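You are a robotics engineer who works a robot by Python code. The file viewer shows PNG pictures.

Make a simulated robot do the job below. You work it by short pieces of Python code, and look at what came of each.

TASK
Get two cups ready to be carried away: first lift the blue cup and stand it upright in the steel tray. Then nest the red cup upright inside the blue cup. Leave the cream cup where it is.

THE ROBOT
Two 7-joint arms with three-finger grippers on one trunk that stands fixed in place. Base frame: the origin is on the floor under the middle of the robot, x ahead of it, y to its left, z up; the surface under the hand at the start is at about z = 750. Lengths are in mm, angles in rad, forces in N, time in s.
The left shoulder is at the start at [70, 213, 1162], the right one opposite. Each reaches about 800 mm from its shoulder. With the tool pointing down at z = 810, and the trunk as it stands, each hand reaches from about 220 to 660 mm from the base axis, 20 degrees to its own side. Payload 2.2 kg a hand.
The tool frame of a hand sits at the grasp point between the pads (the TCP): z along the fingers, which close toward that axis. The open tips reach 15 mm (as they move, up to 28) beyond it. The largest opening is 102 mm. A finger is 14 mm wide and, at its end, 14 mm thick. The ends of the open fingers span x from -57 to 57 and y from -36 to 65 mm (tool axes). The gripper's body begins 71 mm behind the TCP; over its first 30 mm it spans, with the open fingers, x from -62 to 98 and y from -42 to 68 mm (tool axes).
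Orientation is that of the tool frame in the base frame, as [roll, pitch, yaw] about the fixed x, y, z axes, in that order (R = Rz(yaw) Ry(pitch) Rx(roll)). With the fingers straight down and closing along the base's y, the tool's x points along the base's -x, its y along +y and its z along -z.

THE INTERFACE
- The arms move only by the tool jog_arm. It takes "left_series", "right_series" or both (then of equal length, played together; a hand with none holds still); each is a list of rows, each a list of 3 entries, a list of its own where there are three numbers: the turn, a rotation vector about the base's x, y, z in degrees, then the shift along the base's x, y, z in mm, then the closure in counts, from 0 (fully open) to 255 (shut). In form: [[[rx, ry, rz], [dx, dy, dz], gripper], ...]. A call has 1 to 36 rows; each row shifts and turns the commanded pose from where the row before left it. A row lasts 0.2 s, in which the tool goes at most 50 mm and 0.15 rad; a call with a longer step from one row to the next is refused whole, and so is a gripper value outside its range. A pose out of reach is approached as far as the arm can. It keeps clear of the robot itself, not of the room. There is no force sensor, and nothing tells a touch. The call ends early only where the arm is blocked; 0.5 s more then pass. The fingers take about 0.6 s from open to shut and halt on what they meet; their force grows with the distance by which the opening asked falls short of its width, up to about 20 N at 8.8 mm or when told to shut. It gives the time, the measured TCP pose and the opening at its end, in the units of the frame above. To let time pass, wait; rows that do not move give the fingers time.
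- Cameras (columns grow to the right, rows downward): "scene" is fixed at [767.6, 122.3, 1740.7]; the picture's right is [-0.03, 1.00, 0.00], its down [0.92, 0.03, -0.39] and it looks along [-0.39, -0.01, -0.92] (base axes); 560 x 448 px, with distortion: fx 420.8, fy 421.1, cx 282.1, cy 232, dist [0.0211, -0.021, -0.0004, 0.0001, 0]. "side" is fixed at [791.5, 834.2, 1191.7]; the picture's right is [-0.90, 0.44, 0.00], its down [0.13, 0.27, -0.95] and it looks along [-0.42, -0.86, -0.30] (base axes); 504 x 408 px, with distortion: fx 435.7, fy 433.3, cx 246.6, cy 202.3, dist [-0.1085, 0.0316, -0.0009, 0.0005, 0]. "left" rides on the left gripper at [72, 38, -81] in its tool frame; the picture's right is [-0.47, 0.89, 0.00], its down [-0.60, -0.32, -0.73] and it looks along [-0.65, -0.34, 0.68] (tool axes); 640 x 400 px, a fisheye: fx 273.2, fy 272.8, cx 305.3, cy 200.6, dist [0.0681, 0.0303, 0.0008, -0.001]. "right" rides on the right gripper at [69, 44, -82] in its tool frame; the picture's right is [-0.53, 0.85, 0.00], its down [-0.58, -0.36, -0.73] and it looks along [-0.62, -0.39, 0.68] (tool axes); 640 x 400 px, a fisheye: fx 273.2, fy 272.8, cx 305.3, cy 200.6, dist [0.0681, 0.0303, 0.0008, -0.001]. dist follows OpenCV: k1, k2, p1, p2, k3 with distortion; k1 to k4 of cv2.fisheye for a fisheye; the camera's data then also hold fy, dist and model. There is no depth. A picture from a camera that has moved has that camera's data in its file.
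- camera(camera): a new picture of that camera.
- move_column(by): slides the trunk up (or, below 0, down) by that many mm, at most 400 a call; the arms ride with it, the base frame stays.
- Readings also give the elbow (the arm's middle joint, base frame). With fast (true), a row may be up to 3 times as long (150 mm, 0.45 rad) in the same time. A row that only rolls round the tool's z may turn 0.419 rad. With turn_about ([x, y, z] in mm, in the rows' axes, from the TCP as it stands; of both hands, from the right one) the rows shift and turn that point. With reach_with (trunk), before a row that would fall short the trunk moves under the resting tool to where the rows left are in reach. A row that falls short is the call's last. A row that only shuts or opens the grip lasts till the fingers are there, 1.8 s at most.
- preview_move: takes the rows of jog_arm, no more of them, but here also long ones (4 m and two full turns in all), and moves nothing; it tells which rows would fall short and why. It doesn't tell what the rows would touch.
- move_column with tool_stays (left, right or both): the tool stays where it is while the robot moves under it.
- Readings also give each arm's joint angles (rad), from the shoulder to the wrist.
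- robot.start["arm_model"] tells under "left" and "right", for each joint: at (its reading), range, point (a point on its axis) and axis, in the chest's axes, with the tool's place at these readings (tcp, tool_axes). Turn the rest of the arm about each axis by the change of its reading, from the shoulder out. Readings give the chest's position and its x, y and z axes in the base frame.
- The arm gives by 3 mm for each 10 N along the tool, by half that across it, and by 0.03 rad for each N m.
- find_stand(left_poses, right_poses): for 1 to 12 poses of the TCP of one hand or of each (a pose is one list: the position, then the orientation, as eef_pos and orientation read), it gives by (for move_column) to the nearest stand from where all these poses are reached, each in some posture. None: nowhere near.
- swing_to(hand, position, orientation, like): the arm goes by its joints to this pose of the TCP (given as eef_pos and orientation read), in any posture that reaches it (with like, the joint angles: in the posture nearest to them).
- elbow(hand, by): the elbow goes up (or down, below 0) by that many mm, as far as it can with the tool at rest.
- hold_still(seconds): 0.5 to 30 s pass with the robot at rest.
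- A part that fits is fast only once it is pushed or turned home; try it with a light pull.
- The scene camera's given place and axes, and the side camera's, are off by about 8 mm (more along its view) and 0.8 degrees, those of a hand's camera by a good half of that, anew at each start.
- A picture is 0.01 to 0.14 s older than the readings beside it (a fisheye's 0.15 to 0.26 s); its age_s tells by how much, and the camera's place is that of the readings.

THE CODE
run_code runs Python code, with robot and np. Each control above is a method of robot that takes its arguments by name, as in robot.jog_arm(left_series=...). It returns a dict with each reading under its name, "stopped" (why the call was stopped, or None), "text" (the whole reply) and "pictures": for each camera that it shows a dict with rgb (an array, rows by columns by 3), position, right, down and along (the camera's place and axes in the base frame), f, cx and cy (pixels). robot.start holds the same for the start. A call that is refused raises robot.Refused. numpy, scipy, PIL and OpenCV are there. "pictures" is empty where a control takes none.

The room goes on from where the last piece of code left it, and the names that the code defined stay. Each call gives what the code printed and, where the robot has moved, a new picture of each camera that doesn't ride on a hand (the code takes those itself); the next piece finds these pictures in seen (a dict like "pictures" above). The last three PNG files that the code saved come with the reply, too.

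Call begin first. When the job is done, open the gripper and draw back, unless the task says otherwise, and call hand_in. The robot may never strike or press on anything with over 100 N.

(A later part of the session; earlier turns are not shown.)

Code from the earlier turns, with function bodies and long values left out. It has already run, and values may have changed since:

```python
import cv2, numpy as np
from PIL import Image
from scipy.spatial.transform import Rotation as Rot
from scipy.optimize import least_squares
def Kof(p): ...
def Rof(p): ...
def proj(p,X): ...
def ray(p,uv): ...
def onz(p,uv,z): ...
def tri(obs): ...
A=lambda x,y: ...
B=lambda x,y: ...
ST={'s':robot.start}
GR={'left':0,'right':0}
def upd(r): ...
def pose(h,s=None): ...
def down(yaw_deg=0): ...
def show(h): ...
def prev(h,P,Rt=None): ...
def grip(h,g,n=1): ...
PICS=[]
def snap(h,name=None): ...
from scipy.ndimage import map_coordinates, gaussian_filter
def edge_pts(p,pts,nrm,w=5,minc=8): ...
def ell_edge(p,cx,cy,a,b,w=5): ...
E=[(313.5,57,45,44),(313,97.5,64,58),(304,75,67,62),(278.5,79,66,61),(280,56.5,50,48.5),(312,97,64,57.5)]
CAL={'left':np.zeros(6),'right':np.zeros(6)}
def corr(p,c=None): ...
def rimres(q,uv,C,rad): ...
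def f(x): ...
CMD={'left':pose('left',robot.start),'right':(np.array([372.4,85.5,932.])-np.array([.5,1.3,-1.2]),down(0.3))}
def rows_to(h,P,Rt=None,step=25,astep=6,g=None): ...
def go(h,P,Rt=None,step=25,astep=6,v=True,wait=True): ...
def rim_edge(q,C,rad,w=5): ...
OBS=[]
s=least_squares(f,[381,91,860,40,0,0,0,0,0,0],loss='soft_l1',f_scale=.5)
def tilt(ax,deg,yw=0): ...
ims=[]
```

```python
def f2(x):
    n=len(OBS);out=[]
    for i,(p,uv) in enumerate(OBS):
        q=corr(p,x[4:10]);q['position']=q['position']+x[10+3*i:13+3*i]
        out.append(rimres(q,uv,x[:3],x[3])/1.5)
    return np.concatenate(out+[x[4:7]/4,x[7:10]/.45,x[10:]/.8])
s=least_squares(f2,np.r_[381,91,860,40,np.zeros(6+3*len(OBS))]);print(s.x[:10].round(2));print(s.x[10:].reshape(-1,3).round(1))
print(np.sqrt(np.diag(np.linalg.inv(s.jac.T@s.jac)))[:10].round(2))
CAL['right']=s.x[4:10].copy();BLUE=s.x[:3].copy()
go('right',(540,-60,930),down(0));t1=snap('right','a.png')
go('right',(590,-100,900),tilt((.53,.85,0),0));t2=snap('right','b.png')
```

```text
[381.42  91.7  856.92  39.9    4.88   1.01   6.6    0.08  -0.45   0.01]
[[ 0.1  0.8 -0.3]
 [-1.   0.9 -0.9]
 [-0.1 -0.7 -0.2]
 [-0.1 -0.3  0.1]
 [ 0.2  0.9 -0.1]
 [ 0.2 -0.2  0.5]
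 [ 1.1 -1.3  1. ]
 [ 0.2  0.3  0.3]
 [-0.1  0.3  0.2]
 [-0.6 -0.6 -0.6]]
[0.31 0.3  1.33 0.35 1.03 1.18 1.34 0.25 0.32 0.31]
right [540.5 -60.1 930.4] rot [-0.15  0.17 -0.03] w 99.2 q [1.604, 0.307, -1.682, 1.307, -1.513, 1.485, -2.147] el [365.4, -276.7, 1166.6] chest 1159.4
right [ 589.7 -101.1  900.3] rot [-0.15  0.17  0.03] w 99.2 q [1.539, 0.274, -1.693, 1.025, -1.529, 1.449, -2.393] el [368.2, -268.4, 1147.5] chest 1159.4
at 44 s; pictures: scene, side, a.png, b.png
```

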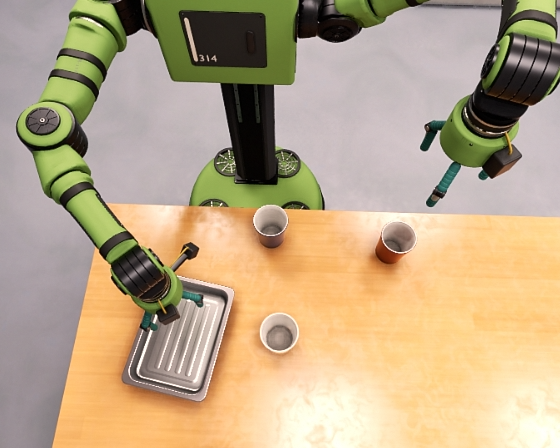

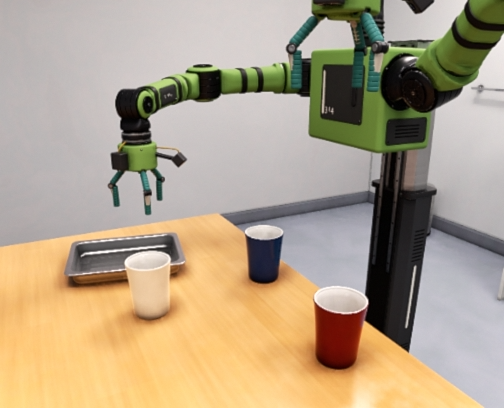

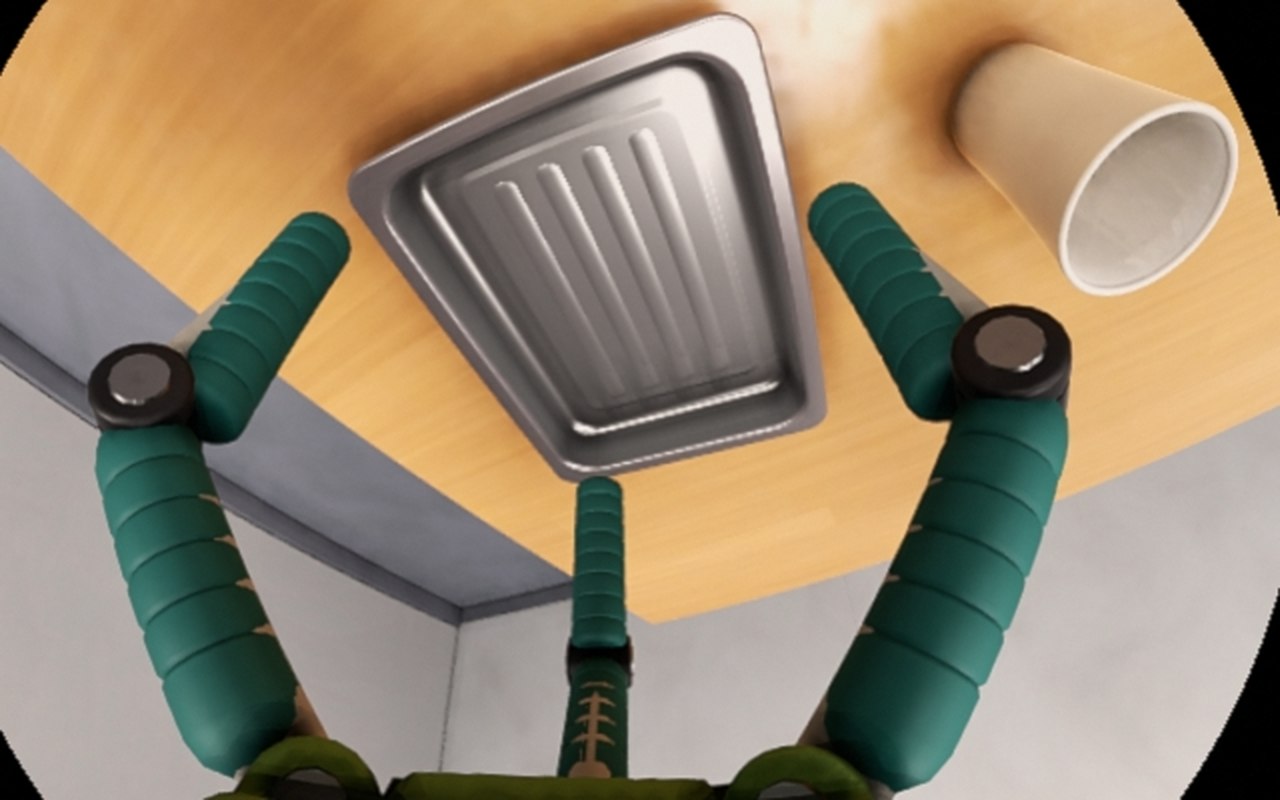

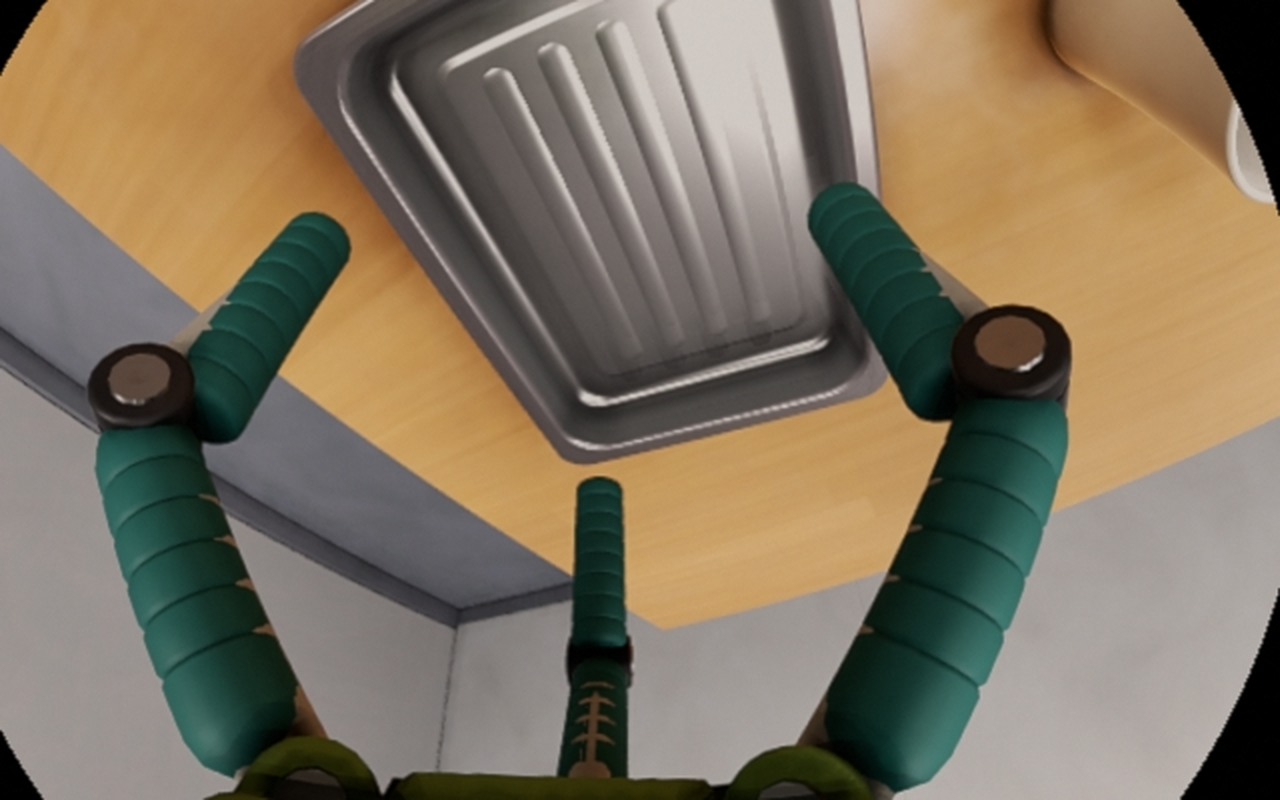

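```python
H=lambda x,y:np.array([x/2-.25,y/2-.25])
q1,q2=corr(t1),corr(t2);qa=corr(PICS[0])
for a,b in [((506,186),(497,74)),((549,170),(553,50)),((595,152),(613,27))]:
    print(tri([(q1,H(*a)),(q2,H(*b))]))
print('table far corner',tri([(q1,H(652,624)),(q2,H(665,629)),(qa,H(630,614))]))
def ortho(q,x0,x1,y0,y1,z,sc_=3):
    xs=np.arange(x0,x1,1/sc_);ys=np.arange(y0,y1,1/sc_)
    X,Y=np.meshgrid(xs,ys,indexing='ij');uv=proj(q,np.c_[X.ravel(),Y.ravel(),np.full(X.size,z)]).reshape(*X.shape,2).astype(np.float32)
    return cv2.remap(q['rgb'],uv[...,0],uv[...,1],cv2.INTER_CUBIC)
o=[ortho(q,480,790,-230,20,753,2.5) for q in (q1,q2)]
for im in o:
    for x in range(500,790,50): cv2.line(im,(0,int((x-480)*2.5)),(15,int((x-480)*2.5)),(255,0,0));cv2.putText(im,str(x),(15,int((x-480)*2.5)),0,.4,(255,0,0))
    for y in range(-200,20,50): cv2.line(im,(int((y+230)*2.5),0),(int((y+230)*2.5),15),(255,0,0));cv2.putText(im,str(y),(int((y+230)*2.5),25),0,.4,(255,0,0))
    cv2.circle(im,(int((-100+230)*2.5),int((600-480)*2.5)),int(31*2.5),(0,0,255))
Image.fromarray(np.hstack(o)).save('a.png')
```

```text
(array([ 549.9, -122. ,  750. ]), [array([-0.2,  0. ]), array([ 0.3, -0. ])])
(array([554.3, -97.8, 752.8]), [array([-0., -0.]), array([0., 0.])])
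(array([559.3, -74.2, 750.7]), [array([0.2, 0. ]), array([-0.2, -0. ])])
table far corner (array([1180. , -376.4,  720.2]), [array([ 1.5, -1.3]), array([-0.2, -1. ]), array([-1. ,  1.7])])
at 44 s; pictures: a.png
```

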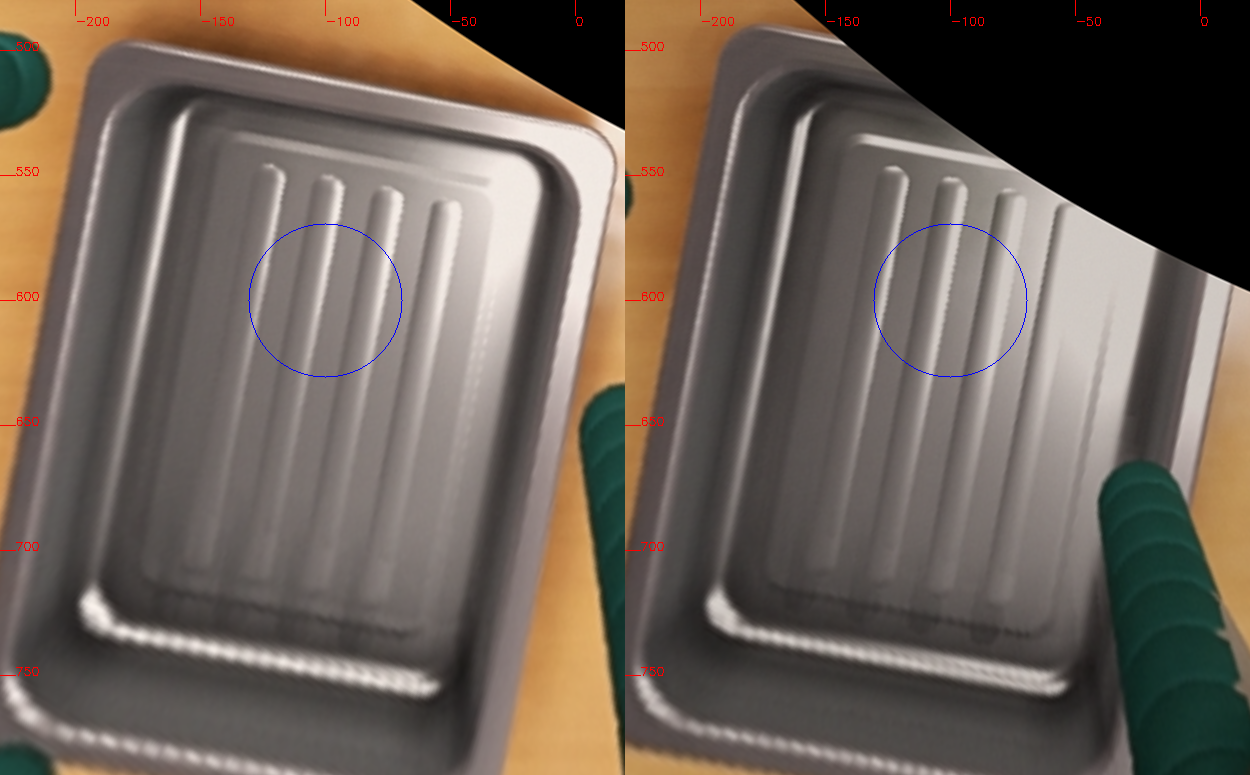

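```python
go('right',(540,-60,940),down(0),wait=False)
go('right',(381.4,91.7,930),down(0))
ims=[]
for g in (40,60,80,0):
    grip('right',g);upd(robot.hold_still(seconds=.5));print(g,ST['s']['right_grip_width'])
    ims.append(snap('right')['rgb'])
Image.fromarray(np.vstack([np.hstack(ims[:2]),np.hstack(ims[2:])])).save('a.png')
```

```text
right [540.8 -59.3 941.1] rot [-0.32 -0.06 -0.03] w 99.2 q [1.616, 0.305, -1.667, 1.309, -1.508, 1.506, -2.143] el [363.9, -276.3, 1173.8] chest 1159.4
right [382.6  93.6 929.4] rot [-0.15  0.17  0.09] w 99.5 q [1.616, 0.0, -1.681, 1.637, -1.529, 1.461, -1.51] el [371.8, -184.7, 1171.4] chest 1162.6
right [382.7  93.5 929.4] rot [-0.09  0.17  0.09] w 83.4 q [1.616, 0.0, -1.681, 1.637, -1.529, 1.461, -1.51] el [371.8, -184.7, 1171.4] chest 1162.6
40 83.4
right [382.7  93.5 929.4] rot [-0.15  0.17  0.09] w 75.4 q [1.616, 0.0, -1.681, 1.637, -1.529, 1.461, -1.51] el [371.8, -184.7, 1171.4] chest 1162.6
60 75.4
right [382.7  93.5 929.4] rot [-0.15  0.17  0.09] w 67.7 q [1.616, 0.0, -1.681, 1.637, -1.529, 1.461, -1.51] el [371.8, -184.7, 1171.4] chest 1162.6
80 67.7
right [382.7  93.5 929.4] rot [-0.15  0.17  0.09] w 99.3 q [1.616, 0.0, -1.681, 1.637, -1.529, 1.461, -1.51] el [371.8, -184.7, 1171.4] chest 1162.6
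0 99.3
at 53 s; pictures: scene, side, a.png
```

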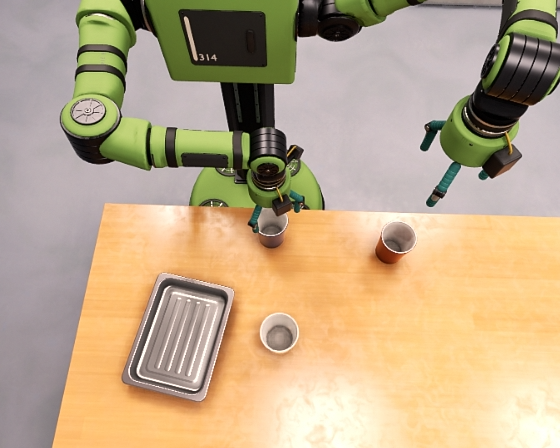

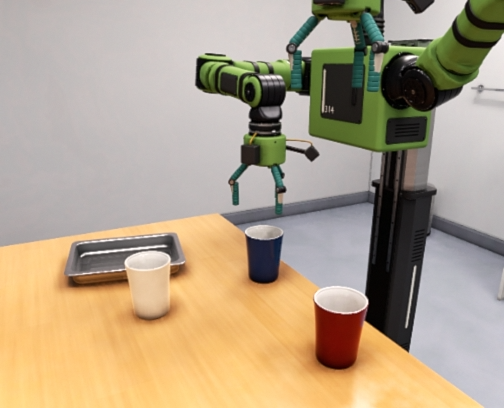

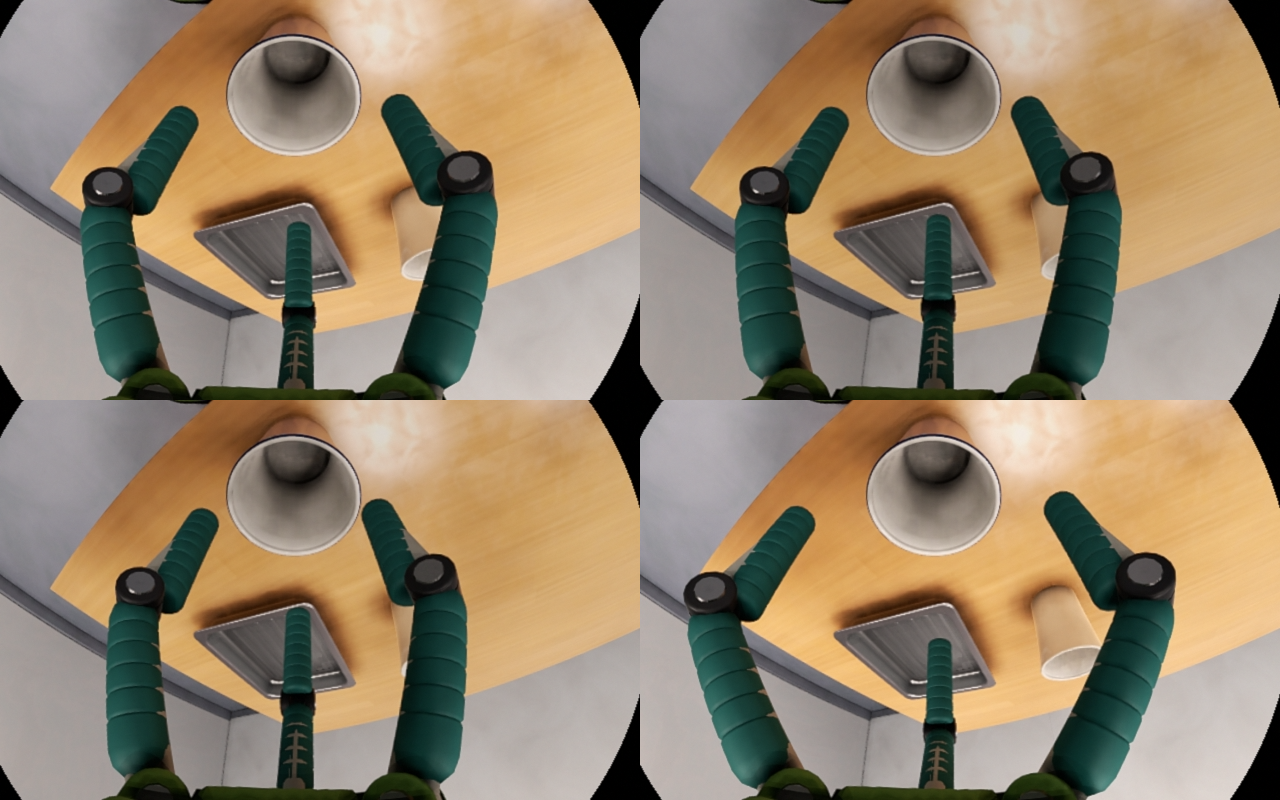

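```python
def fitrim(p,C,rad=39.9,fixz=False,w=6,draw=None,mask=None):
    q=corr(p);C=np.array(C,float)
    for it in range(3):
        uv=rim_edge(q,C,rad,w if it==0 else 3)
        if mask is not None: uv=uv[mask(uv)]
        if fixz:
            ff=least_squares(lambda y:rimres(q,uv,np.r_[y[:2],C[2]],y[2]),[C[0],C[1],rad],loss='cauchy',f_scale=.4);C=np.r_[ff.x[:2],C[2]];rad=ff.x[2]
        else:
            ff=least_squares(lambda y:rimres(q,uv,y,rad),C,loss='cauchy',f_scale=.4);C=ff.x
    print('rim',C.round(1),round(rad,2),'n',len(uv),'med',np.median(abs(ff.fun)).round(2),'rel tcp',(C-p['tcp'][0]).round(1))
    if draw:
        im=cv2.resize(p['rgb'],None,fx=2,fy=2,interpolation=cv2.INTER_CUBIC);th=np.linspace(0,6.283,90)
        for u in proj(q,C+rad*np.c_[np.cos(th),np.sin(th),0*th]): cv2.circle(im,tuple(int(round(z)) for z in u*2+.5),1,(0,255,0),-1)
        Image.fromarray(im).save(draw)
    return C
go('right',(381,91,882),down(0),step=12)
p=snap('right');fitrim(p,BLUE,draw='a.png')
```

```text
right [380.4  92.2 881.7] rot [-0.15  0.17  0.09] w 99.3 q [1.538, -0.01, -1.754, 1.618, -1.611, 1.393, -1.508] el [371.8, -181.0, 1148.1] chest 1162.6
rim [381.1  90.5 858.1] 39.9 n 90 med 0.01 rel tcp [  0.7  -1.7 -23.6]
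at 55 s; pictures: scene, side, a.png
```

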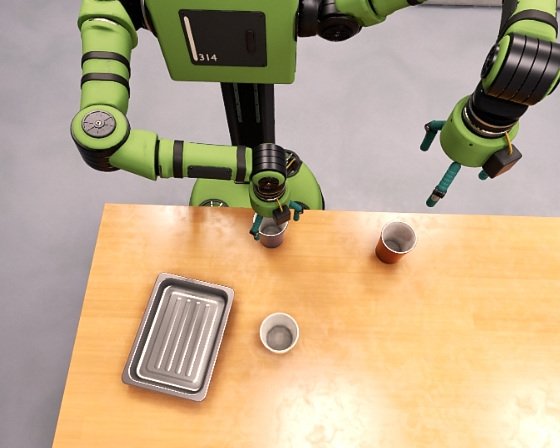

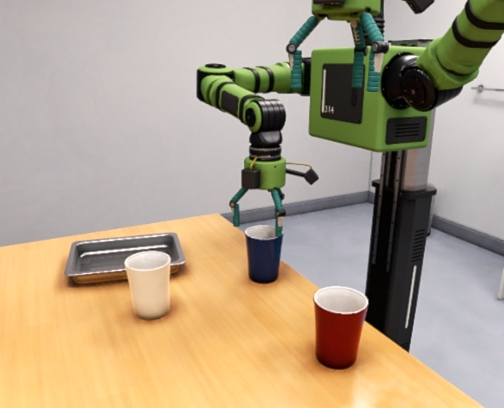

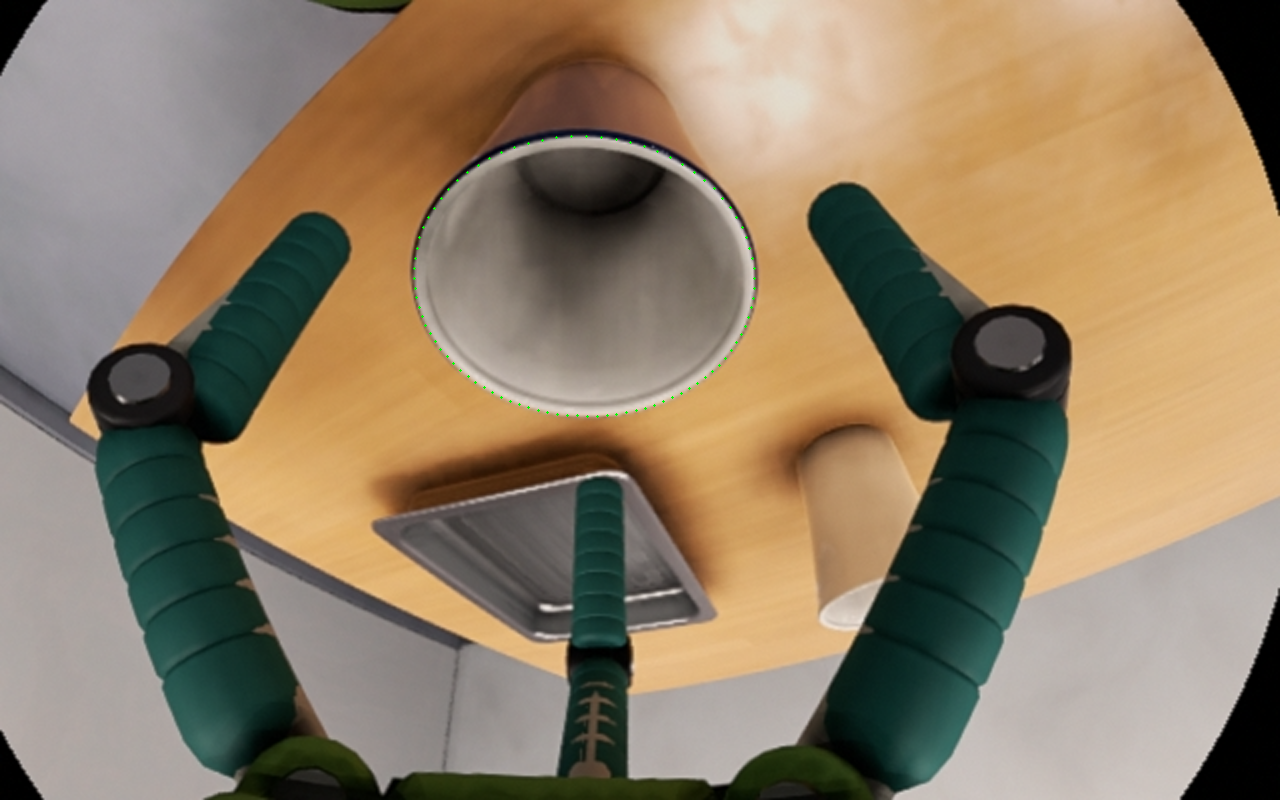

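```python
go('right',(381.3,90.3,850),down(0),step=8)
p=snap('right');fitrim(p,BLUE)
def close(h,gs):
    GR[h]=gs[-1];upd(robot.jog_arm(**{h+'_series':[[[0,0,0],[0,0,0],g] for g in gs]}));upd(robot.hold_still(seconds=.5));show(h)
close('right',[20,35,45,55,65,75,75])
p=snap('right');fitrim(p,BLUE,draw='a.png')
```

```text
right [382.   92.2 850. ] rot [-0.09  0.17  0.09] w 99.3 q [1.484, -0.019, -1.801, 1.585, -1.662, 1.346, -1.518] el [370.7, -179.4, 1128.3] chest 1162.6
rim [381.9  91.  857.9] 39.9 n 85 med 0.08 rel tcp [-0.1 -1.2  7.9]
right [382.   91.7 850.6] rot [-0.09  0.06  0.09] w 76.8 q [1.484, -0.019, -1.801, 1.588, -1.662, 1.346, -1.517] el [370.5, -180.6, 1130.6] chest 1162.6
rim [383.2  90.5 856.3] 39.9 n 88 med 0.1 rel tcp [ 1.2 -1.2  5.7]
at 59 s; pictures: scene, side, a.png
```

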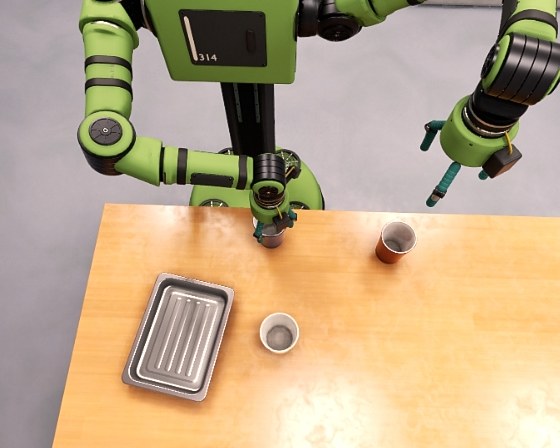

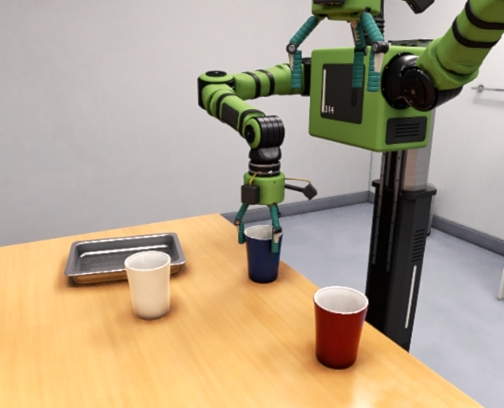

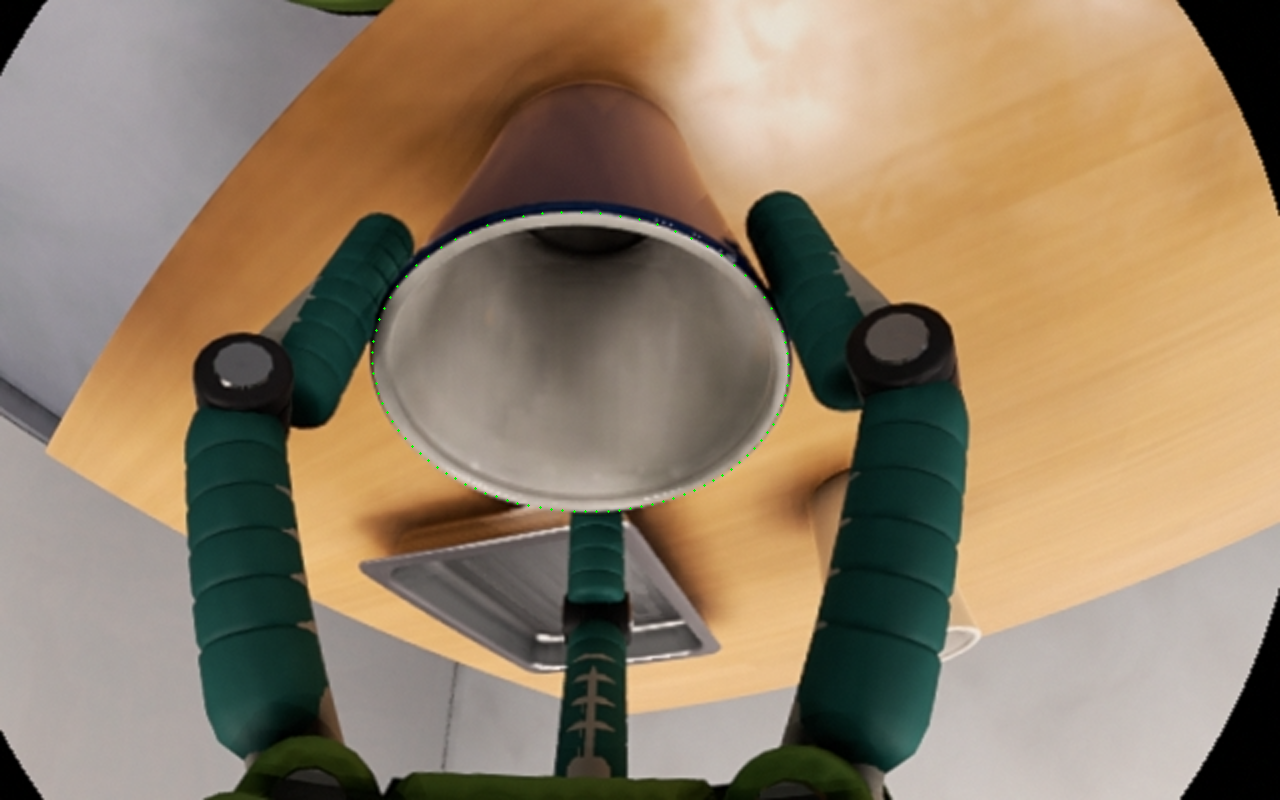

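```python
go('right',(381.3,90.3,930),down(0),step=10)
p=snap('right');fitrim(p,pose('right')[0]+[1,-1,6],draw='a.png')
```

```text
right [381.7  90.9 930.4] rot [-0.09  0.17  0.09] w 76.8 q [1.616, 0.005, -1.676, 1.646, -1.531, 1.464, -1.508] el [375.7, -186.7, 1172.5] chest 1162.6
rim [383.9  90.2 937.1] 39.9 n 89 med 0.09 rel tcp [ 2.2 -0.7  6.7]
at 62 s; pictures: scene, side, a.png
```

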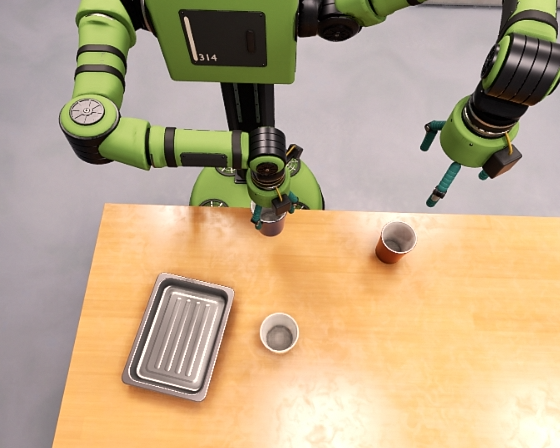

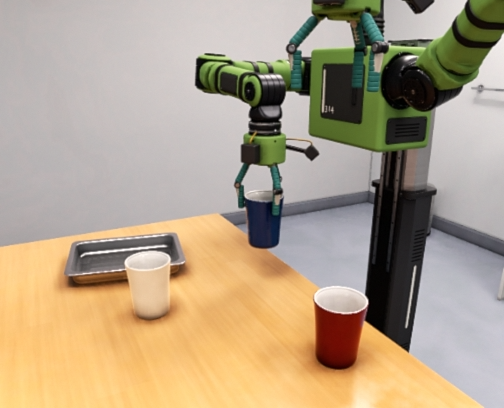

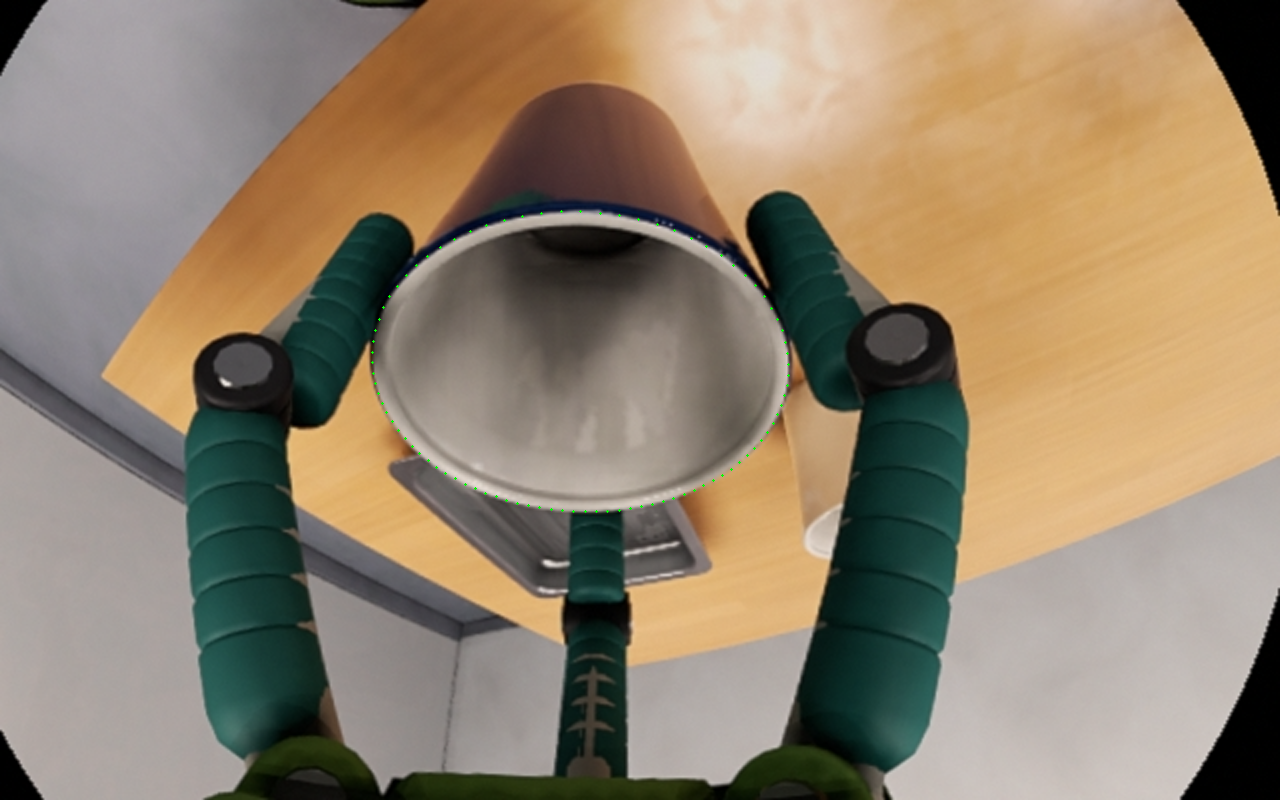

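```python
go('right',(602,-95,930),down(0),step=18)
go('right',(602,-95,863),down(0),step=10)
p=snap('right');fitrim(p,pose('right')[0]+[1,-1,6],draw='a.png')
```

```text
right [604.1 -94.2 929.7] rot [-0.09  0.17  0.09] w 76.8 q [1.576, 0.211, -1.665, 0.904, -1.508, 1.504, -2.454] el [373.0, -247.9, 1159.5] chest 1162.6
right [604.  -94.1 862.7] rot [-0.09  0.17  0.09] w 76.8 q [1.461, 0.176, -1.696, 0.829, -1.552, 1.395, -2.487] el [371.7, -238.1, 1126.6] chest 1162.6
rim [605.1 -93.7 870.1] 39.9 n 87 med 0.09 rel tcp [1.1 0.4 7.4]
at 68 s; pictures: scene, side, a.png
```

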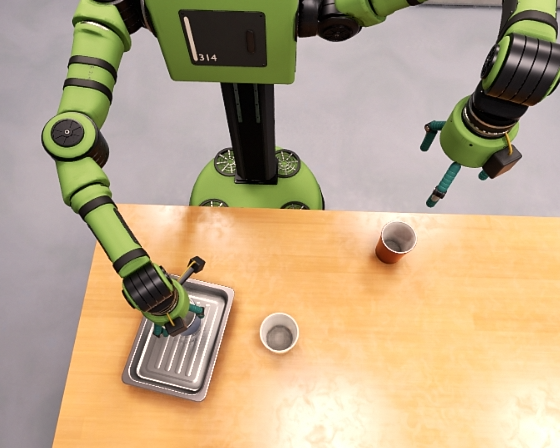

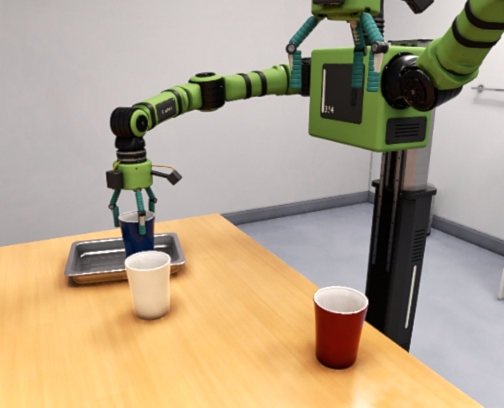

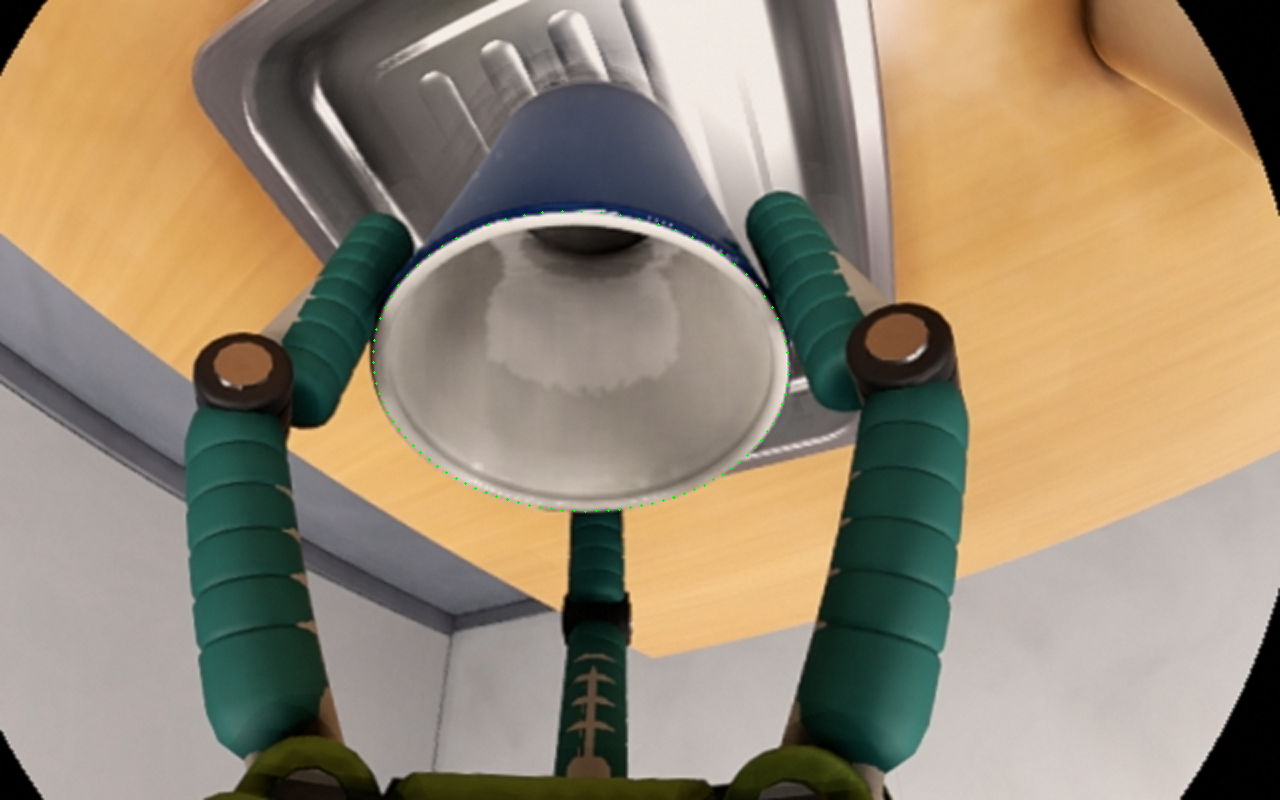

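```python
def shift(a,b,box):
    x0,y0,x1,y1=box;ga,gb=[cv2.GaussianBlur(cv2.cvtColor(i['rgb'],cv2.COLOR_RGB2GRAY).astype(np.float32),(0,0),1)[y0:y1,x0:x1] for i in (a,b)]
    W=np.eye(2,3,dtype=np.float32)
    try: _,W=cv2.findTransformECC(ga,gb,W,cv2.MOTION_TRANSLATION,(3,100,1e-5),None,1)
    except Exception as e: return None
    return W[:,2].round(2)
last=p
for z in (859,857,855,853,851):
    go('right',(602,-95,z),down(0),step=2,v=False);n=snap('right')
    sh=shift(last,n,(80,5,150,70));print(z,pose('right')[0],ST['s']['right_grip_width'],'tray',sh,'cup',shift(last,n,(240,90,340,135)))
    last=n
    if z<859 and np.linalg.norm(sh)<0.7: break
Image.fromarray(n['rgb']).resize((1280,800),Image.LANCZOS).save('a.png')
```

```text
859 [602.3 -94.1 860.1] 76.8 tray [-2.91  1.69] cup [-0.04  0.02]
857 [604.5 -94.7 857.1] 76.8 tray [-2.02  0.73] cup [-0.03  0.  ]
855 [603.1 -93.5 855.7] 76.8 tray [-2.11  0.69] cup [-0.03  0.01]
853 [603.  -93.3 854.6] 76.8 tray [-0.9   0.24] cup [-0.02  0.01]
851 [602.9 -93.3 854.5] 76.8 tray [-0.06  0.  ] cup [-0.04 -0.02]
at 74 s; pictures: scene, side, a.png
```

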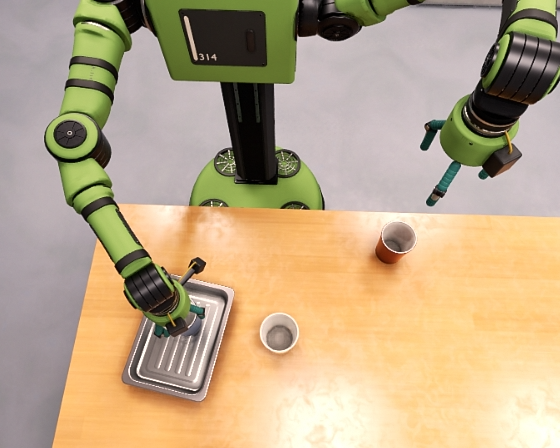

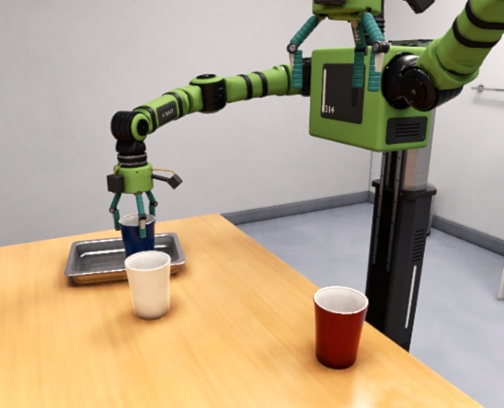

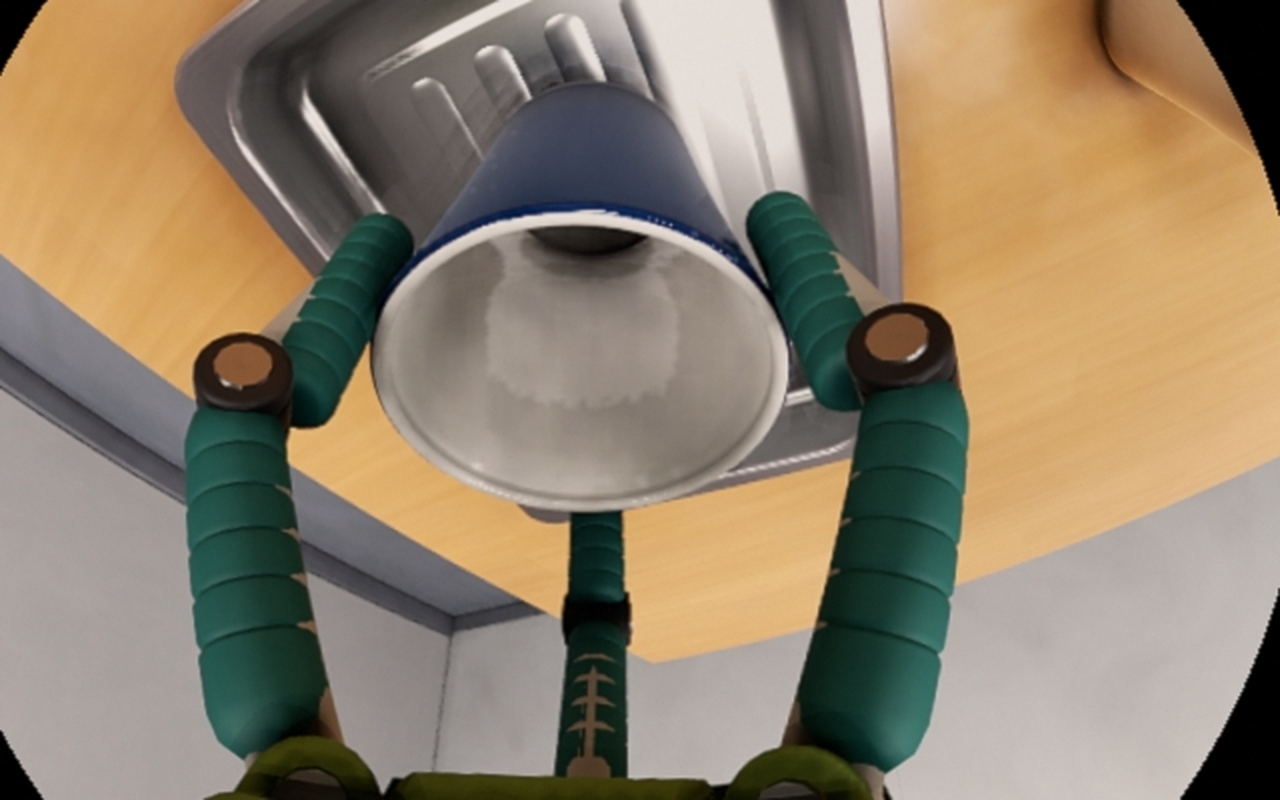

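```python
go('right',(602,-95,853.5),down(0),step=2)
close('right',[60,45,30,15,0,0])
p=snap('right');fitrim(p,(604,-94,861))
go('right',(602,-95,900),down(0),step=10)
p=snap('right');fitrim(p,(604,-94,861),draw='a.png')
go('right',(602,-95,960),down(0),step=20)
p=snap('right');BT=fitrim(p,(604,-94,861))
```

```text
right [603.  -93.2 854.6] rot [ 0.03 -0.06  0.09] w 76.8 q [1.447, 0.171, -1.7, 0.819, -1.559, 1.377, -2.491] el [368.2, -237.4, 1122.7] chest 1162.3
right [603.4 -94.8 853.7] rot [ 0.03 -0.06  0.09] w 99.5 q [1.445, 0.173, -1.7, 0.822, -1.559, 1.377, -2.489] el [368.2, -237.4, 1122.7] chest 1162.3
rim [603.5 -94.5 861. ] 39.9 n 89 med 0.09 rel tcp [0.1 0.3 7.3]
right [604.4 -93.8 899.8] rot [0.03 0.06 0.09] w 99.5 q [1.522, 0.197, -1.676, 0.876, -1.534, 1.454, -2.466] el [372.4, -243.7, 1144.3] chest 1162.3
rim [604.9 -94.2 860.2] 39.9 n 86 med 0.11 rel tcp [  0.5  -0.4 -39.6]
right [601.7 -92.7 959.1] rot [ 0.03 -0.06  0.09] w 99.5 q [1.62, 0.215, -1.641, 0.909, -1.496, 1.555, -2.45] el [371.8, -250.6, 1174.0] chest 1162.3
rim [603.8 -94.8 860.6] 39.9 n 89 med 0.01 rel tcp [  2.1  -2.1 -98.5]
at 81 s; pictures: scene, side, a.png
```

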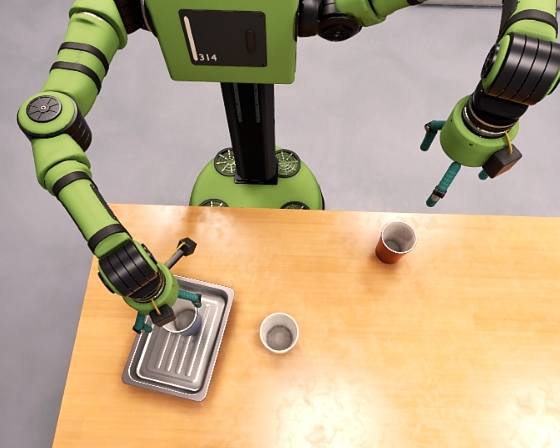

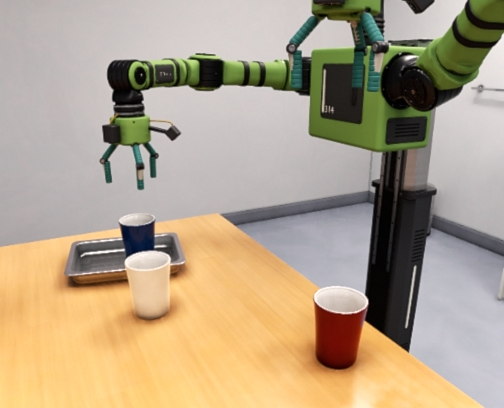

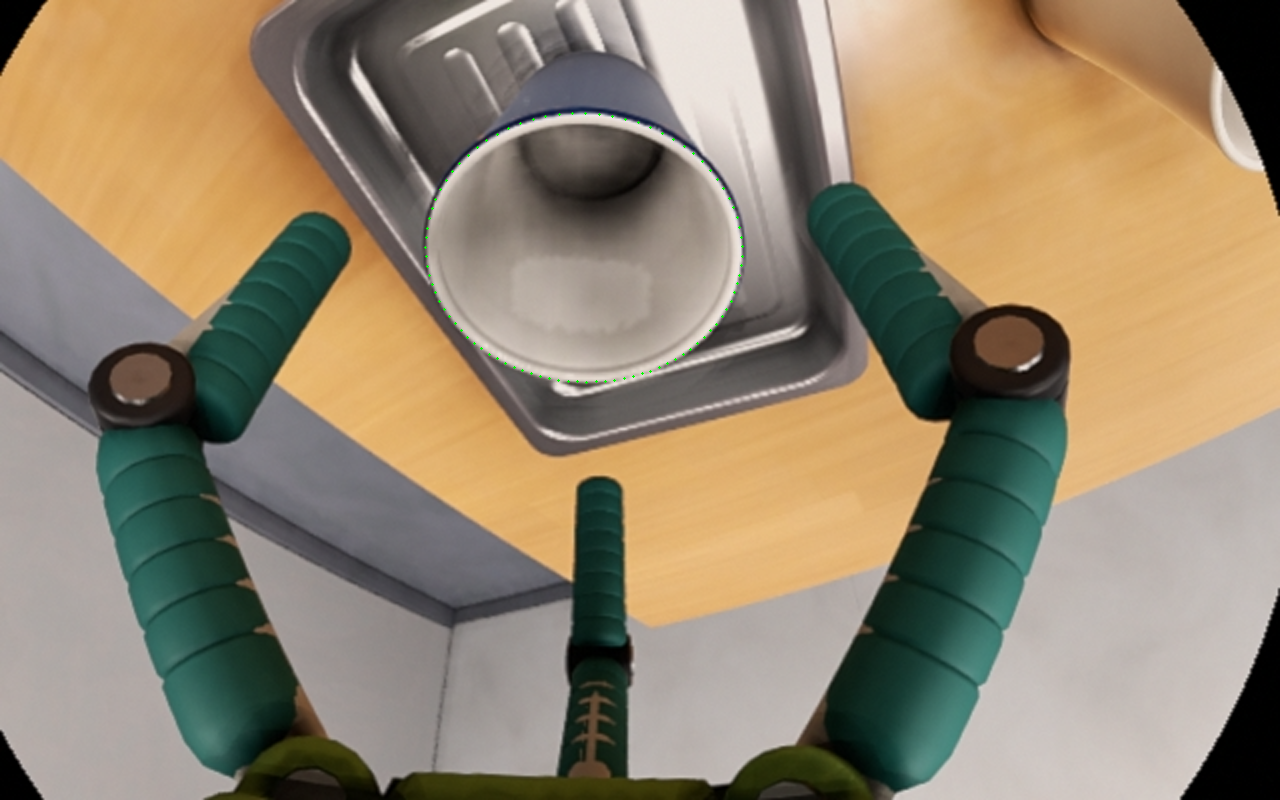

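```python
go('right',(520,-200,1000),down(0),step=25)
def prevpath(h,pts):
    keep=CMD[h];rows=[]
    for P,Rt in pts:
        rows+=rows_to(h,P,Rt,45,8);CMD[h]=(np.array(P,float),Rt)
    CMD[h]=keep
    print(len(rows),robot.preview_move(**{h+'_series':rows})['text'])
for tgt in [(400,100),(400,150),(380,200)]:
    prevpath('left',[((410,385,850),down(0)),((410,385,900),down(0)),((*tgt,900),down(0)),((*tgt,850),down(0)),((*tgt,950),down(0))])
    prevpath('right',[((*tgt,950),down(0)),((*tgt,850),down(0)),((*tgt,1000),down(0)),((603,-95,1000),down(0))])
go('left',(410,385,1010),down(0),step=25)
OL=[snap('left','a.png')]
```

```text
right [ 519.3 -198.9  998.5] rot [ 0.03 -0.06  0.09] w 99.5 q [1.726, 0.71, -1.641, 1.559, -1.454, 1.604, -2.297] el [313.6, -390.7, 1200.6] chest 1164.0
22 left hand would fall short: row 17, 18, 19 (row 17: joint 1, 2 at its end (1 is at the shoulder); short by 27.0 mm and 0.0 rad; another posture of the arm reaches the last pose; with reach_with the robot looks for a place from which the rows are in reach)
22 every row is in reach
21 left hand would fall short: row 18 (row 18: joint 1, 2 at its end (1 is at the shoulder); short by 18.0 mm and 0.0 rad; another posture of the arm reaches the last pose; with reach_with the robot looks for a place from which the rows are in reach)
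24 every row is in reach
20 every row is in reach
26 every row is in reach
left [ 410.1  384.2 1009.2] rot [ 0.02 -0.11  0.03] w 100.0 q [-0.435, 2.014, 0.356, 1.901, 1.918, -1.339, 0.463] el [152.0, 483.6, 1278.3] chest 1164.0
at 85 s; pictures: scene, side, a.png
```

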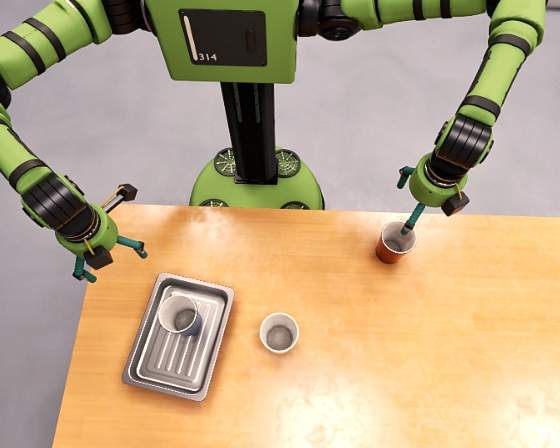

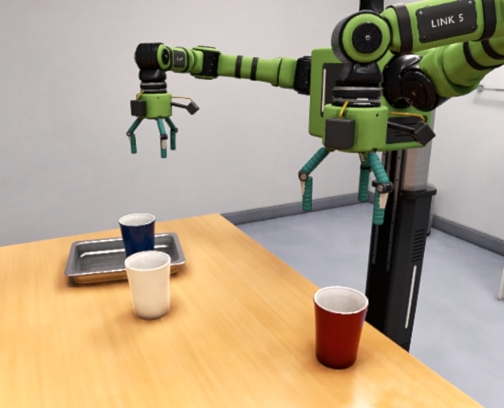

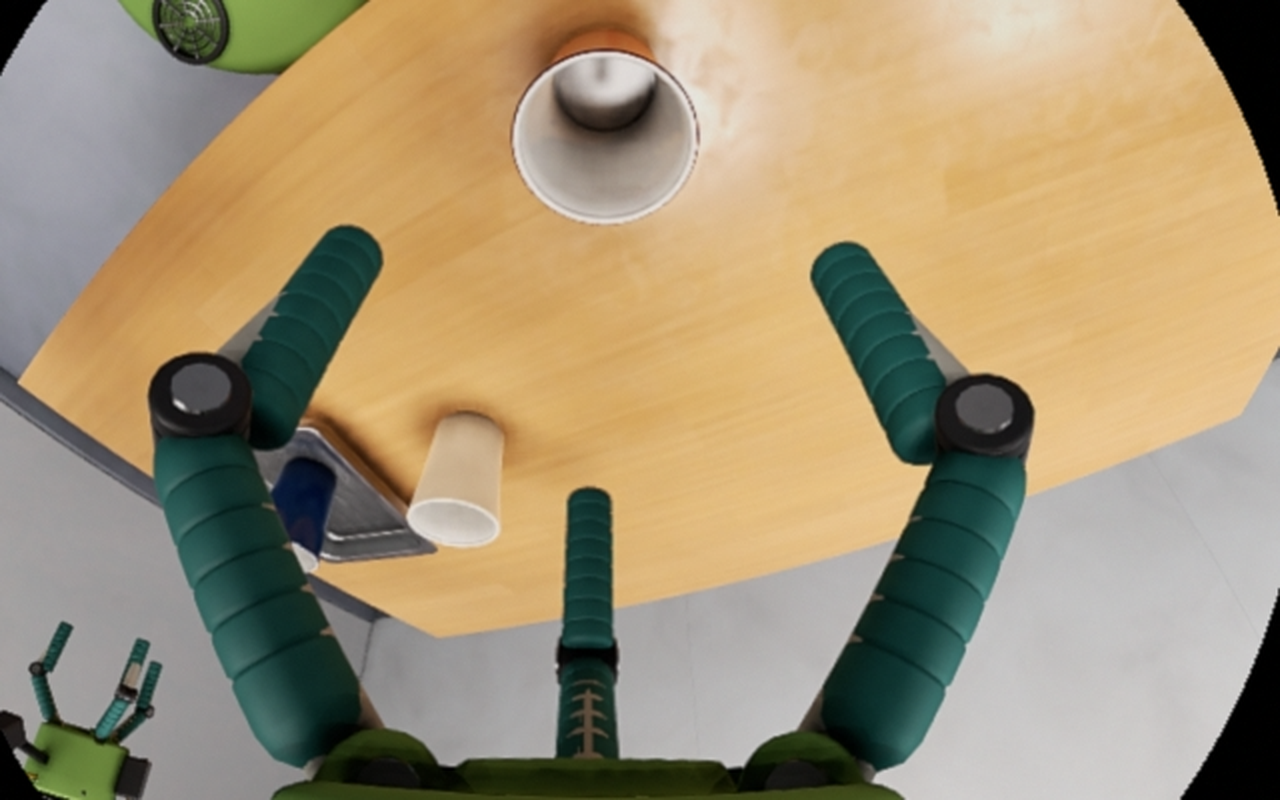

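```python
RED=fitrim(OL[0],(410,385,857.5),w=8,fixz=True)
for P,yw in [((410,385,925),0),((410,385,925),-85),((410,385,925),-170),((410,385,1000),-170),((410,385,960),-85),((410,385,940),0)]:
    go('left',P,down(yw),astep=8);OL.append(snap('left'))
ims=[cv2.resize(p['rgb'][0:180,200:400],None,fx=2.4,fy=2.4,interpolation=cv2.INTER_CUBIC) for p in OL[1:]]
Image.fromarray(np.vstack([np.hstack(ims[:3]),np.hstack(ims[3:])])).save('a.png')
```

```text
rim [412.3 379.6 857.5] 39.78 n 90 med 0.0 rel tcp [   2.2   -4.6 -151.7]
left [408.7 385.5 924.9] rot [ 0.02 -0.11  0.03] w 100.0 q [-0.644, 2.007, 0.316, 1.92, 1.794, -1.114, 0.506] el [172.8, 483.0, 1255.5] chest 1163.0
left [409.2 384.4 924.3] rot [ -0.03   0.11 -84.95] w 100.0 q [-0.702, 1.967, 0.407, 1.913, 1.759, -1.166, -0.967] el [172.8, 486.5, 1245.6] chest 1164.3
left [409.5 384.2 925.5] rot [   0.34   -0.02 -169.92] w 100.0 q [-0.735, 1.927, 0.473, 1.922, 1.726, -1.21, -2.436] el [169.3, 491.1, 1230.4] chest 1162.3
left [409.3 385.2 999.1] rot [   0.25    0.07 -169.86] w 100.0 q [-0.553, 1.925, 0.515, 1.906, 1.833, -1.408, -2.468] el [153.0, 490.6, 1250.5] chest 1162.3
left [409.1 384.  960.4] rot [ -0.08   0.25 -85.06] w 100.0 q [-0.597, 1.963, 0.407, 1.916, 1.812, -1.262, -0.988] el [162.9, 490.0, 1251.9] chest 1163.3
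left [409.2 385.5 941.7] rot [-0.09  0.11 -0.03] w 100.0 q [-0.579, 2.03, 0.288, 1.916, 1.845, -1.138, 0.483] el [169.6, 479.0, 1261.8] chest 1160.5
at 101 s; pictures: scene, side, a.png
```

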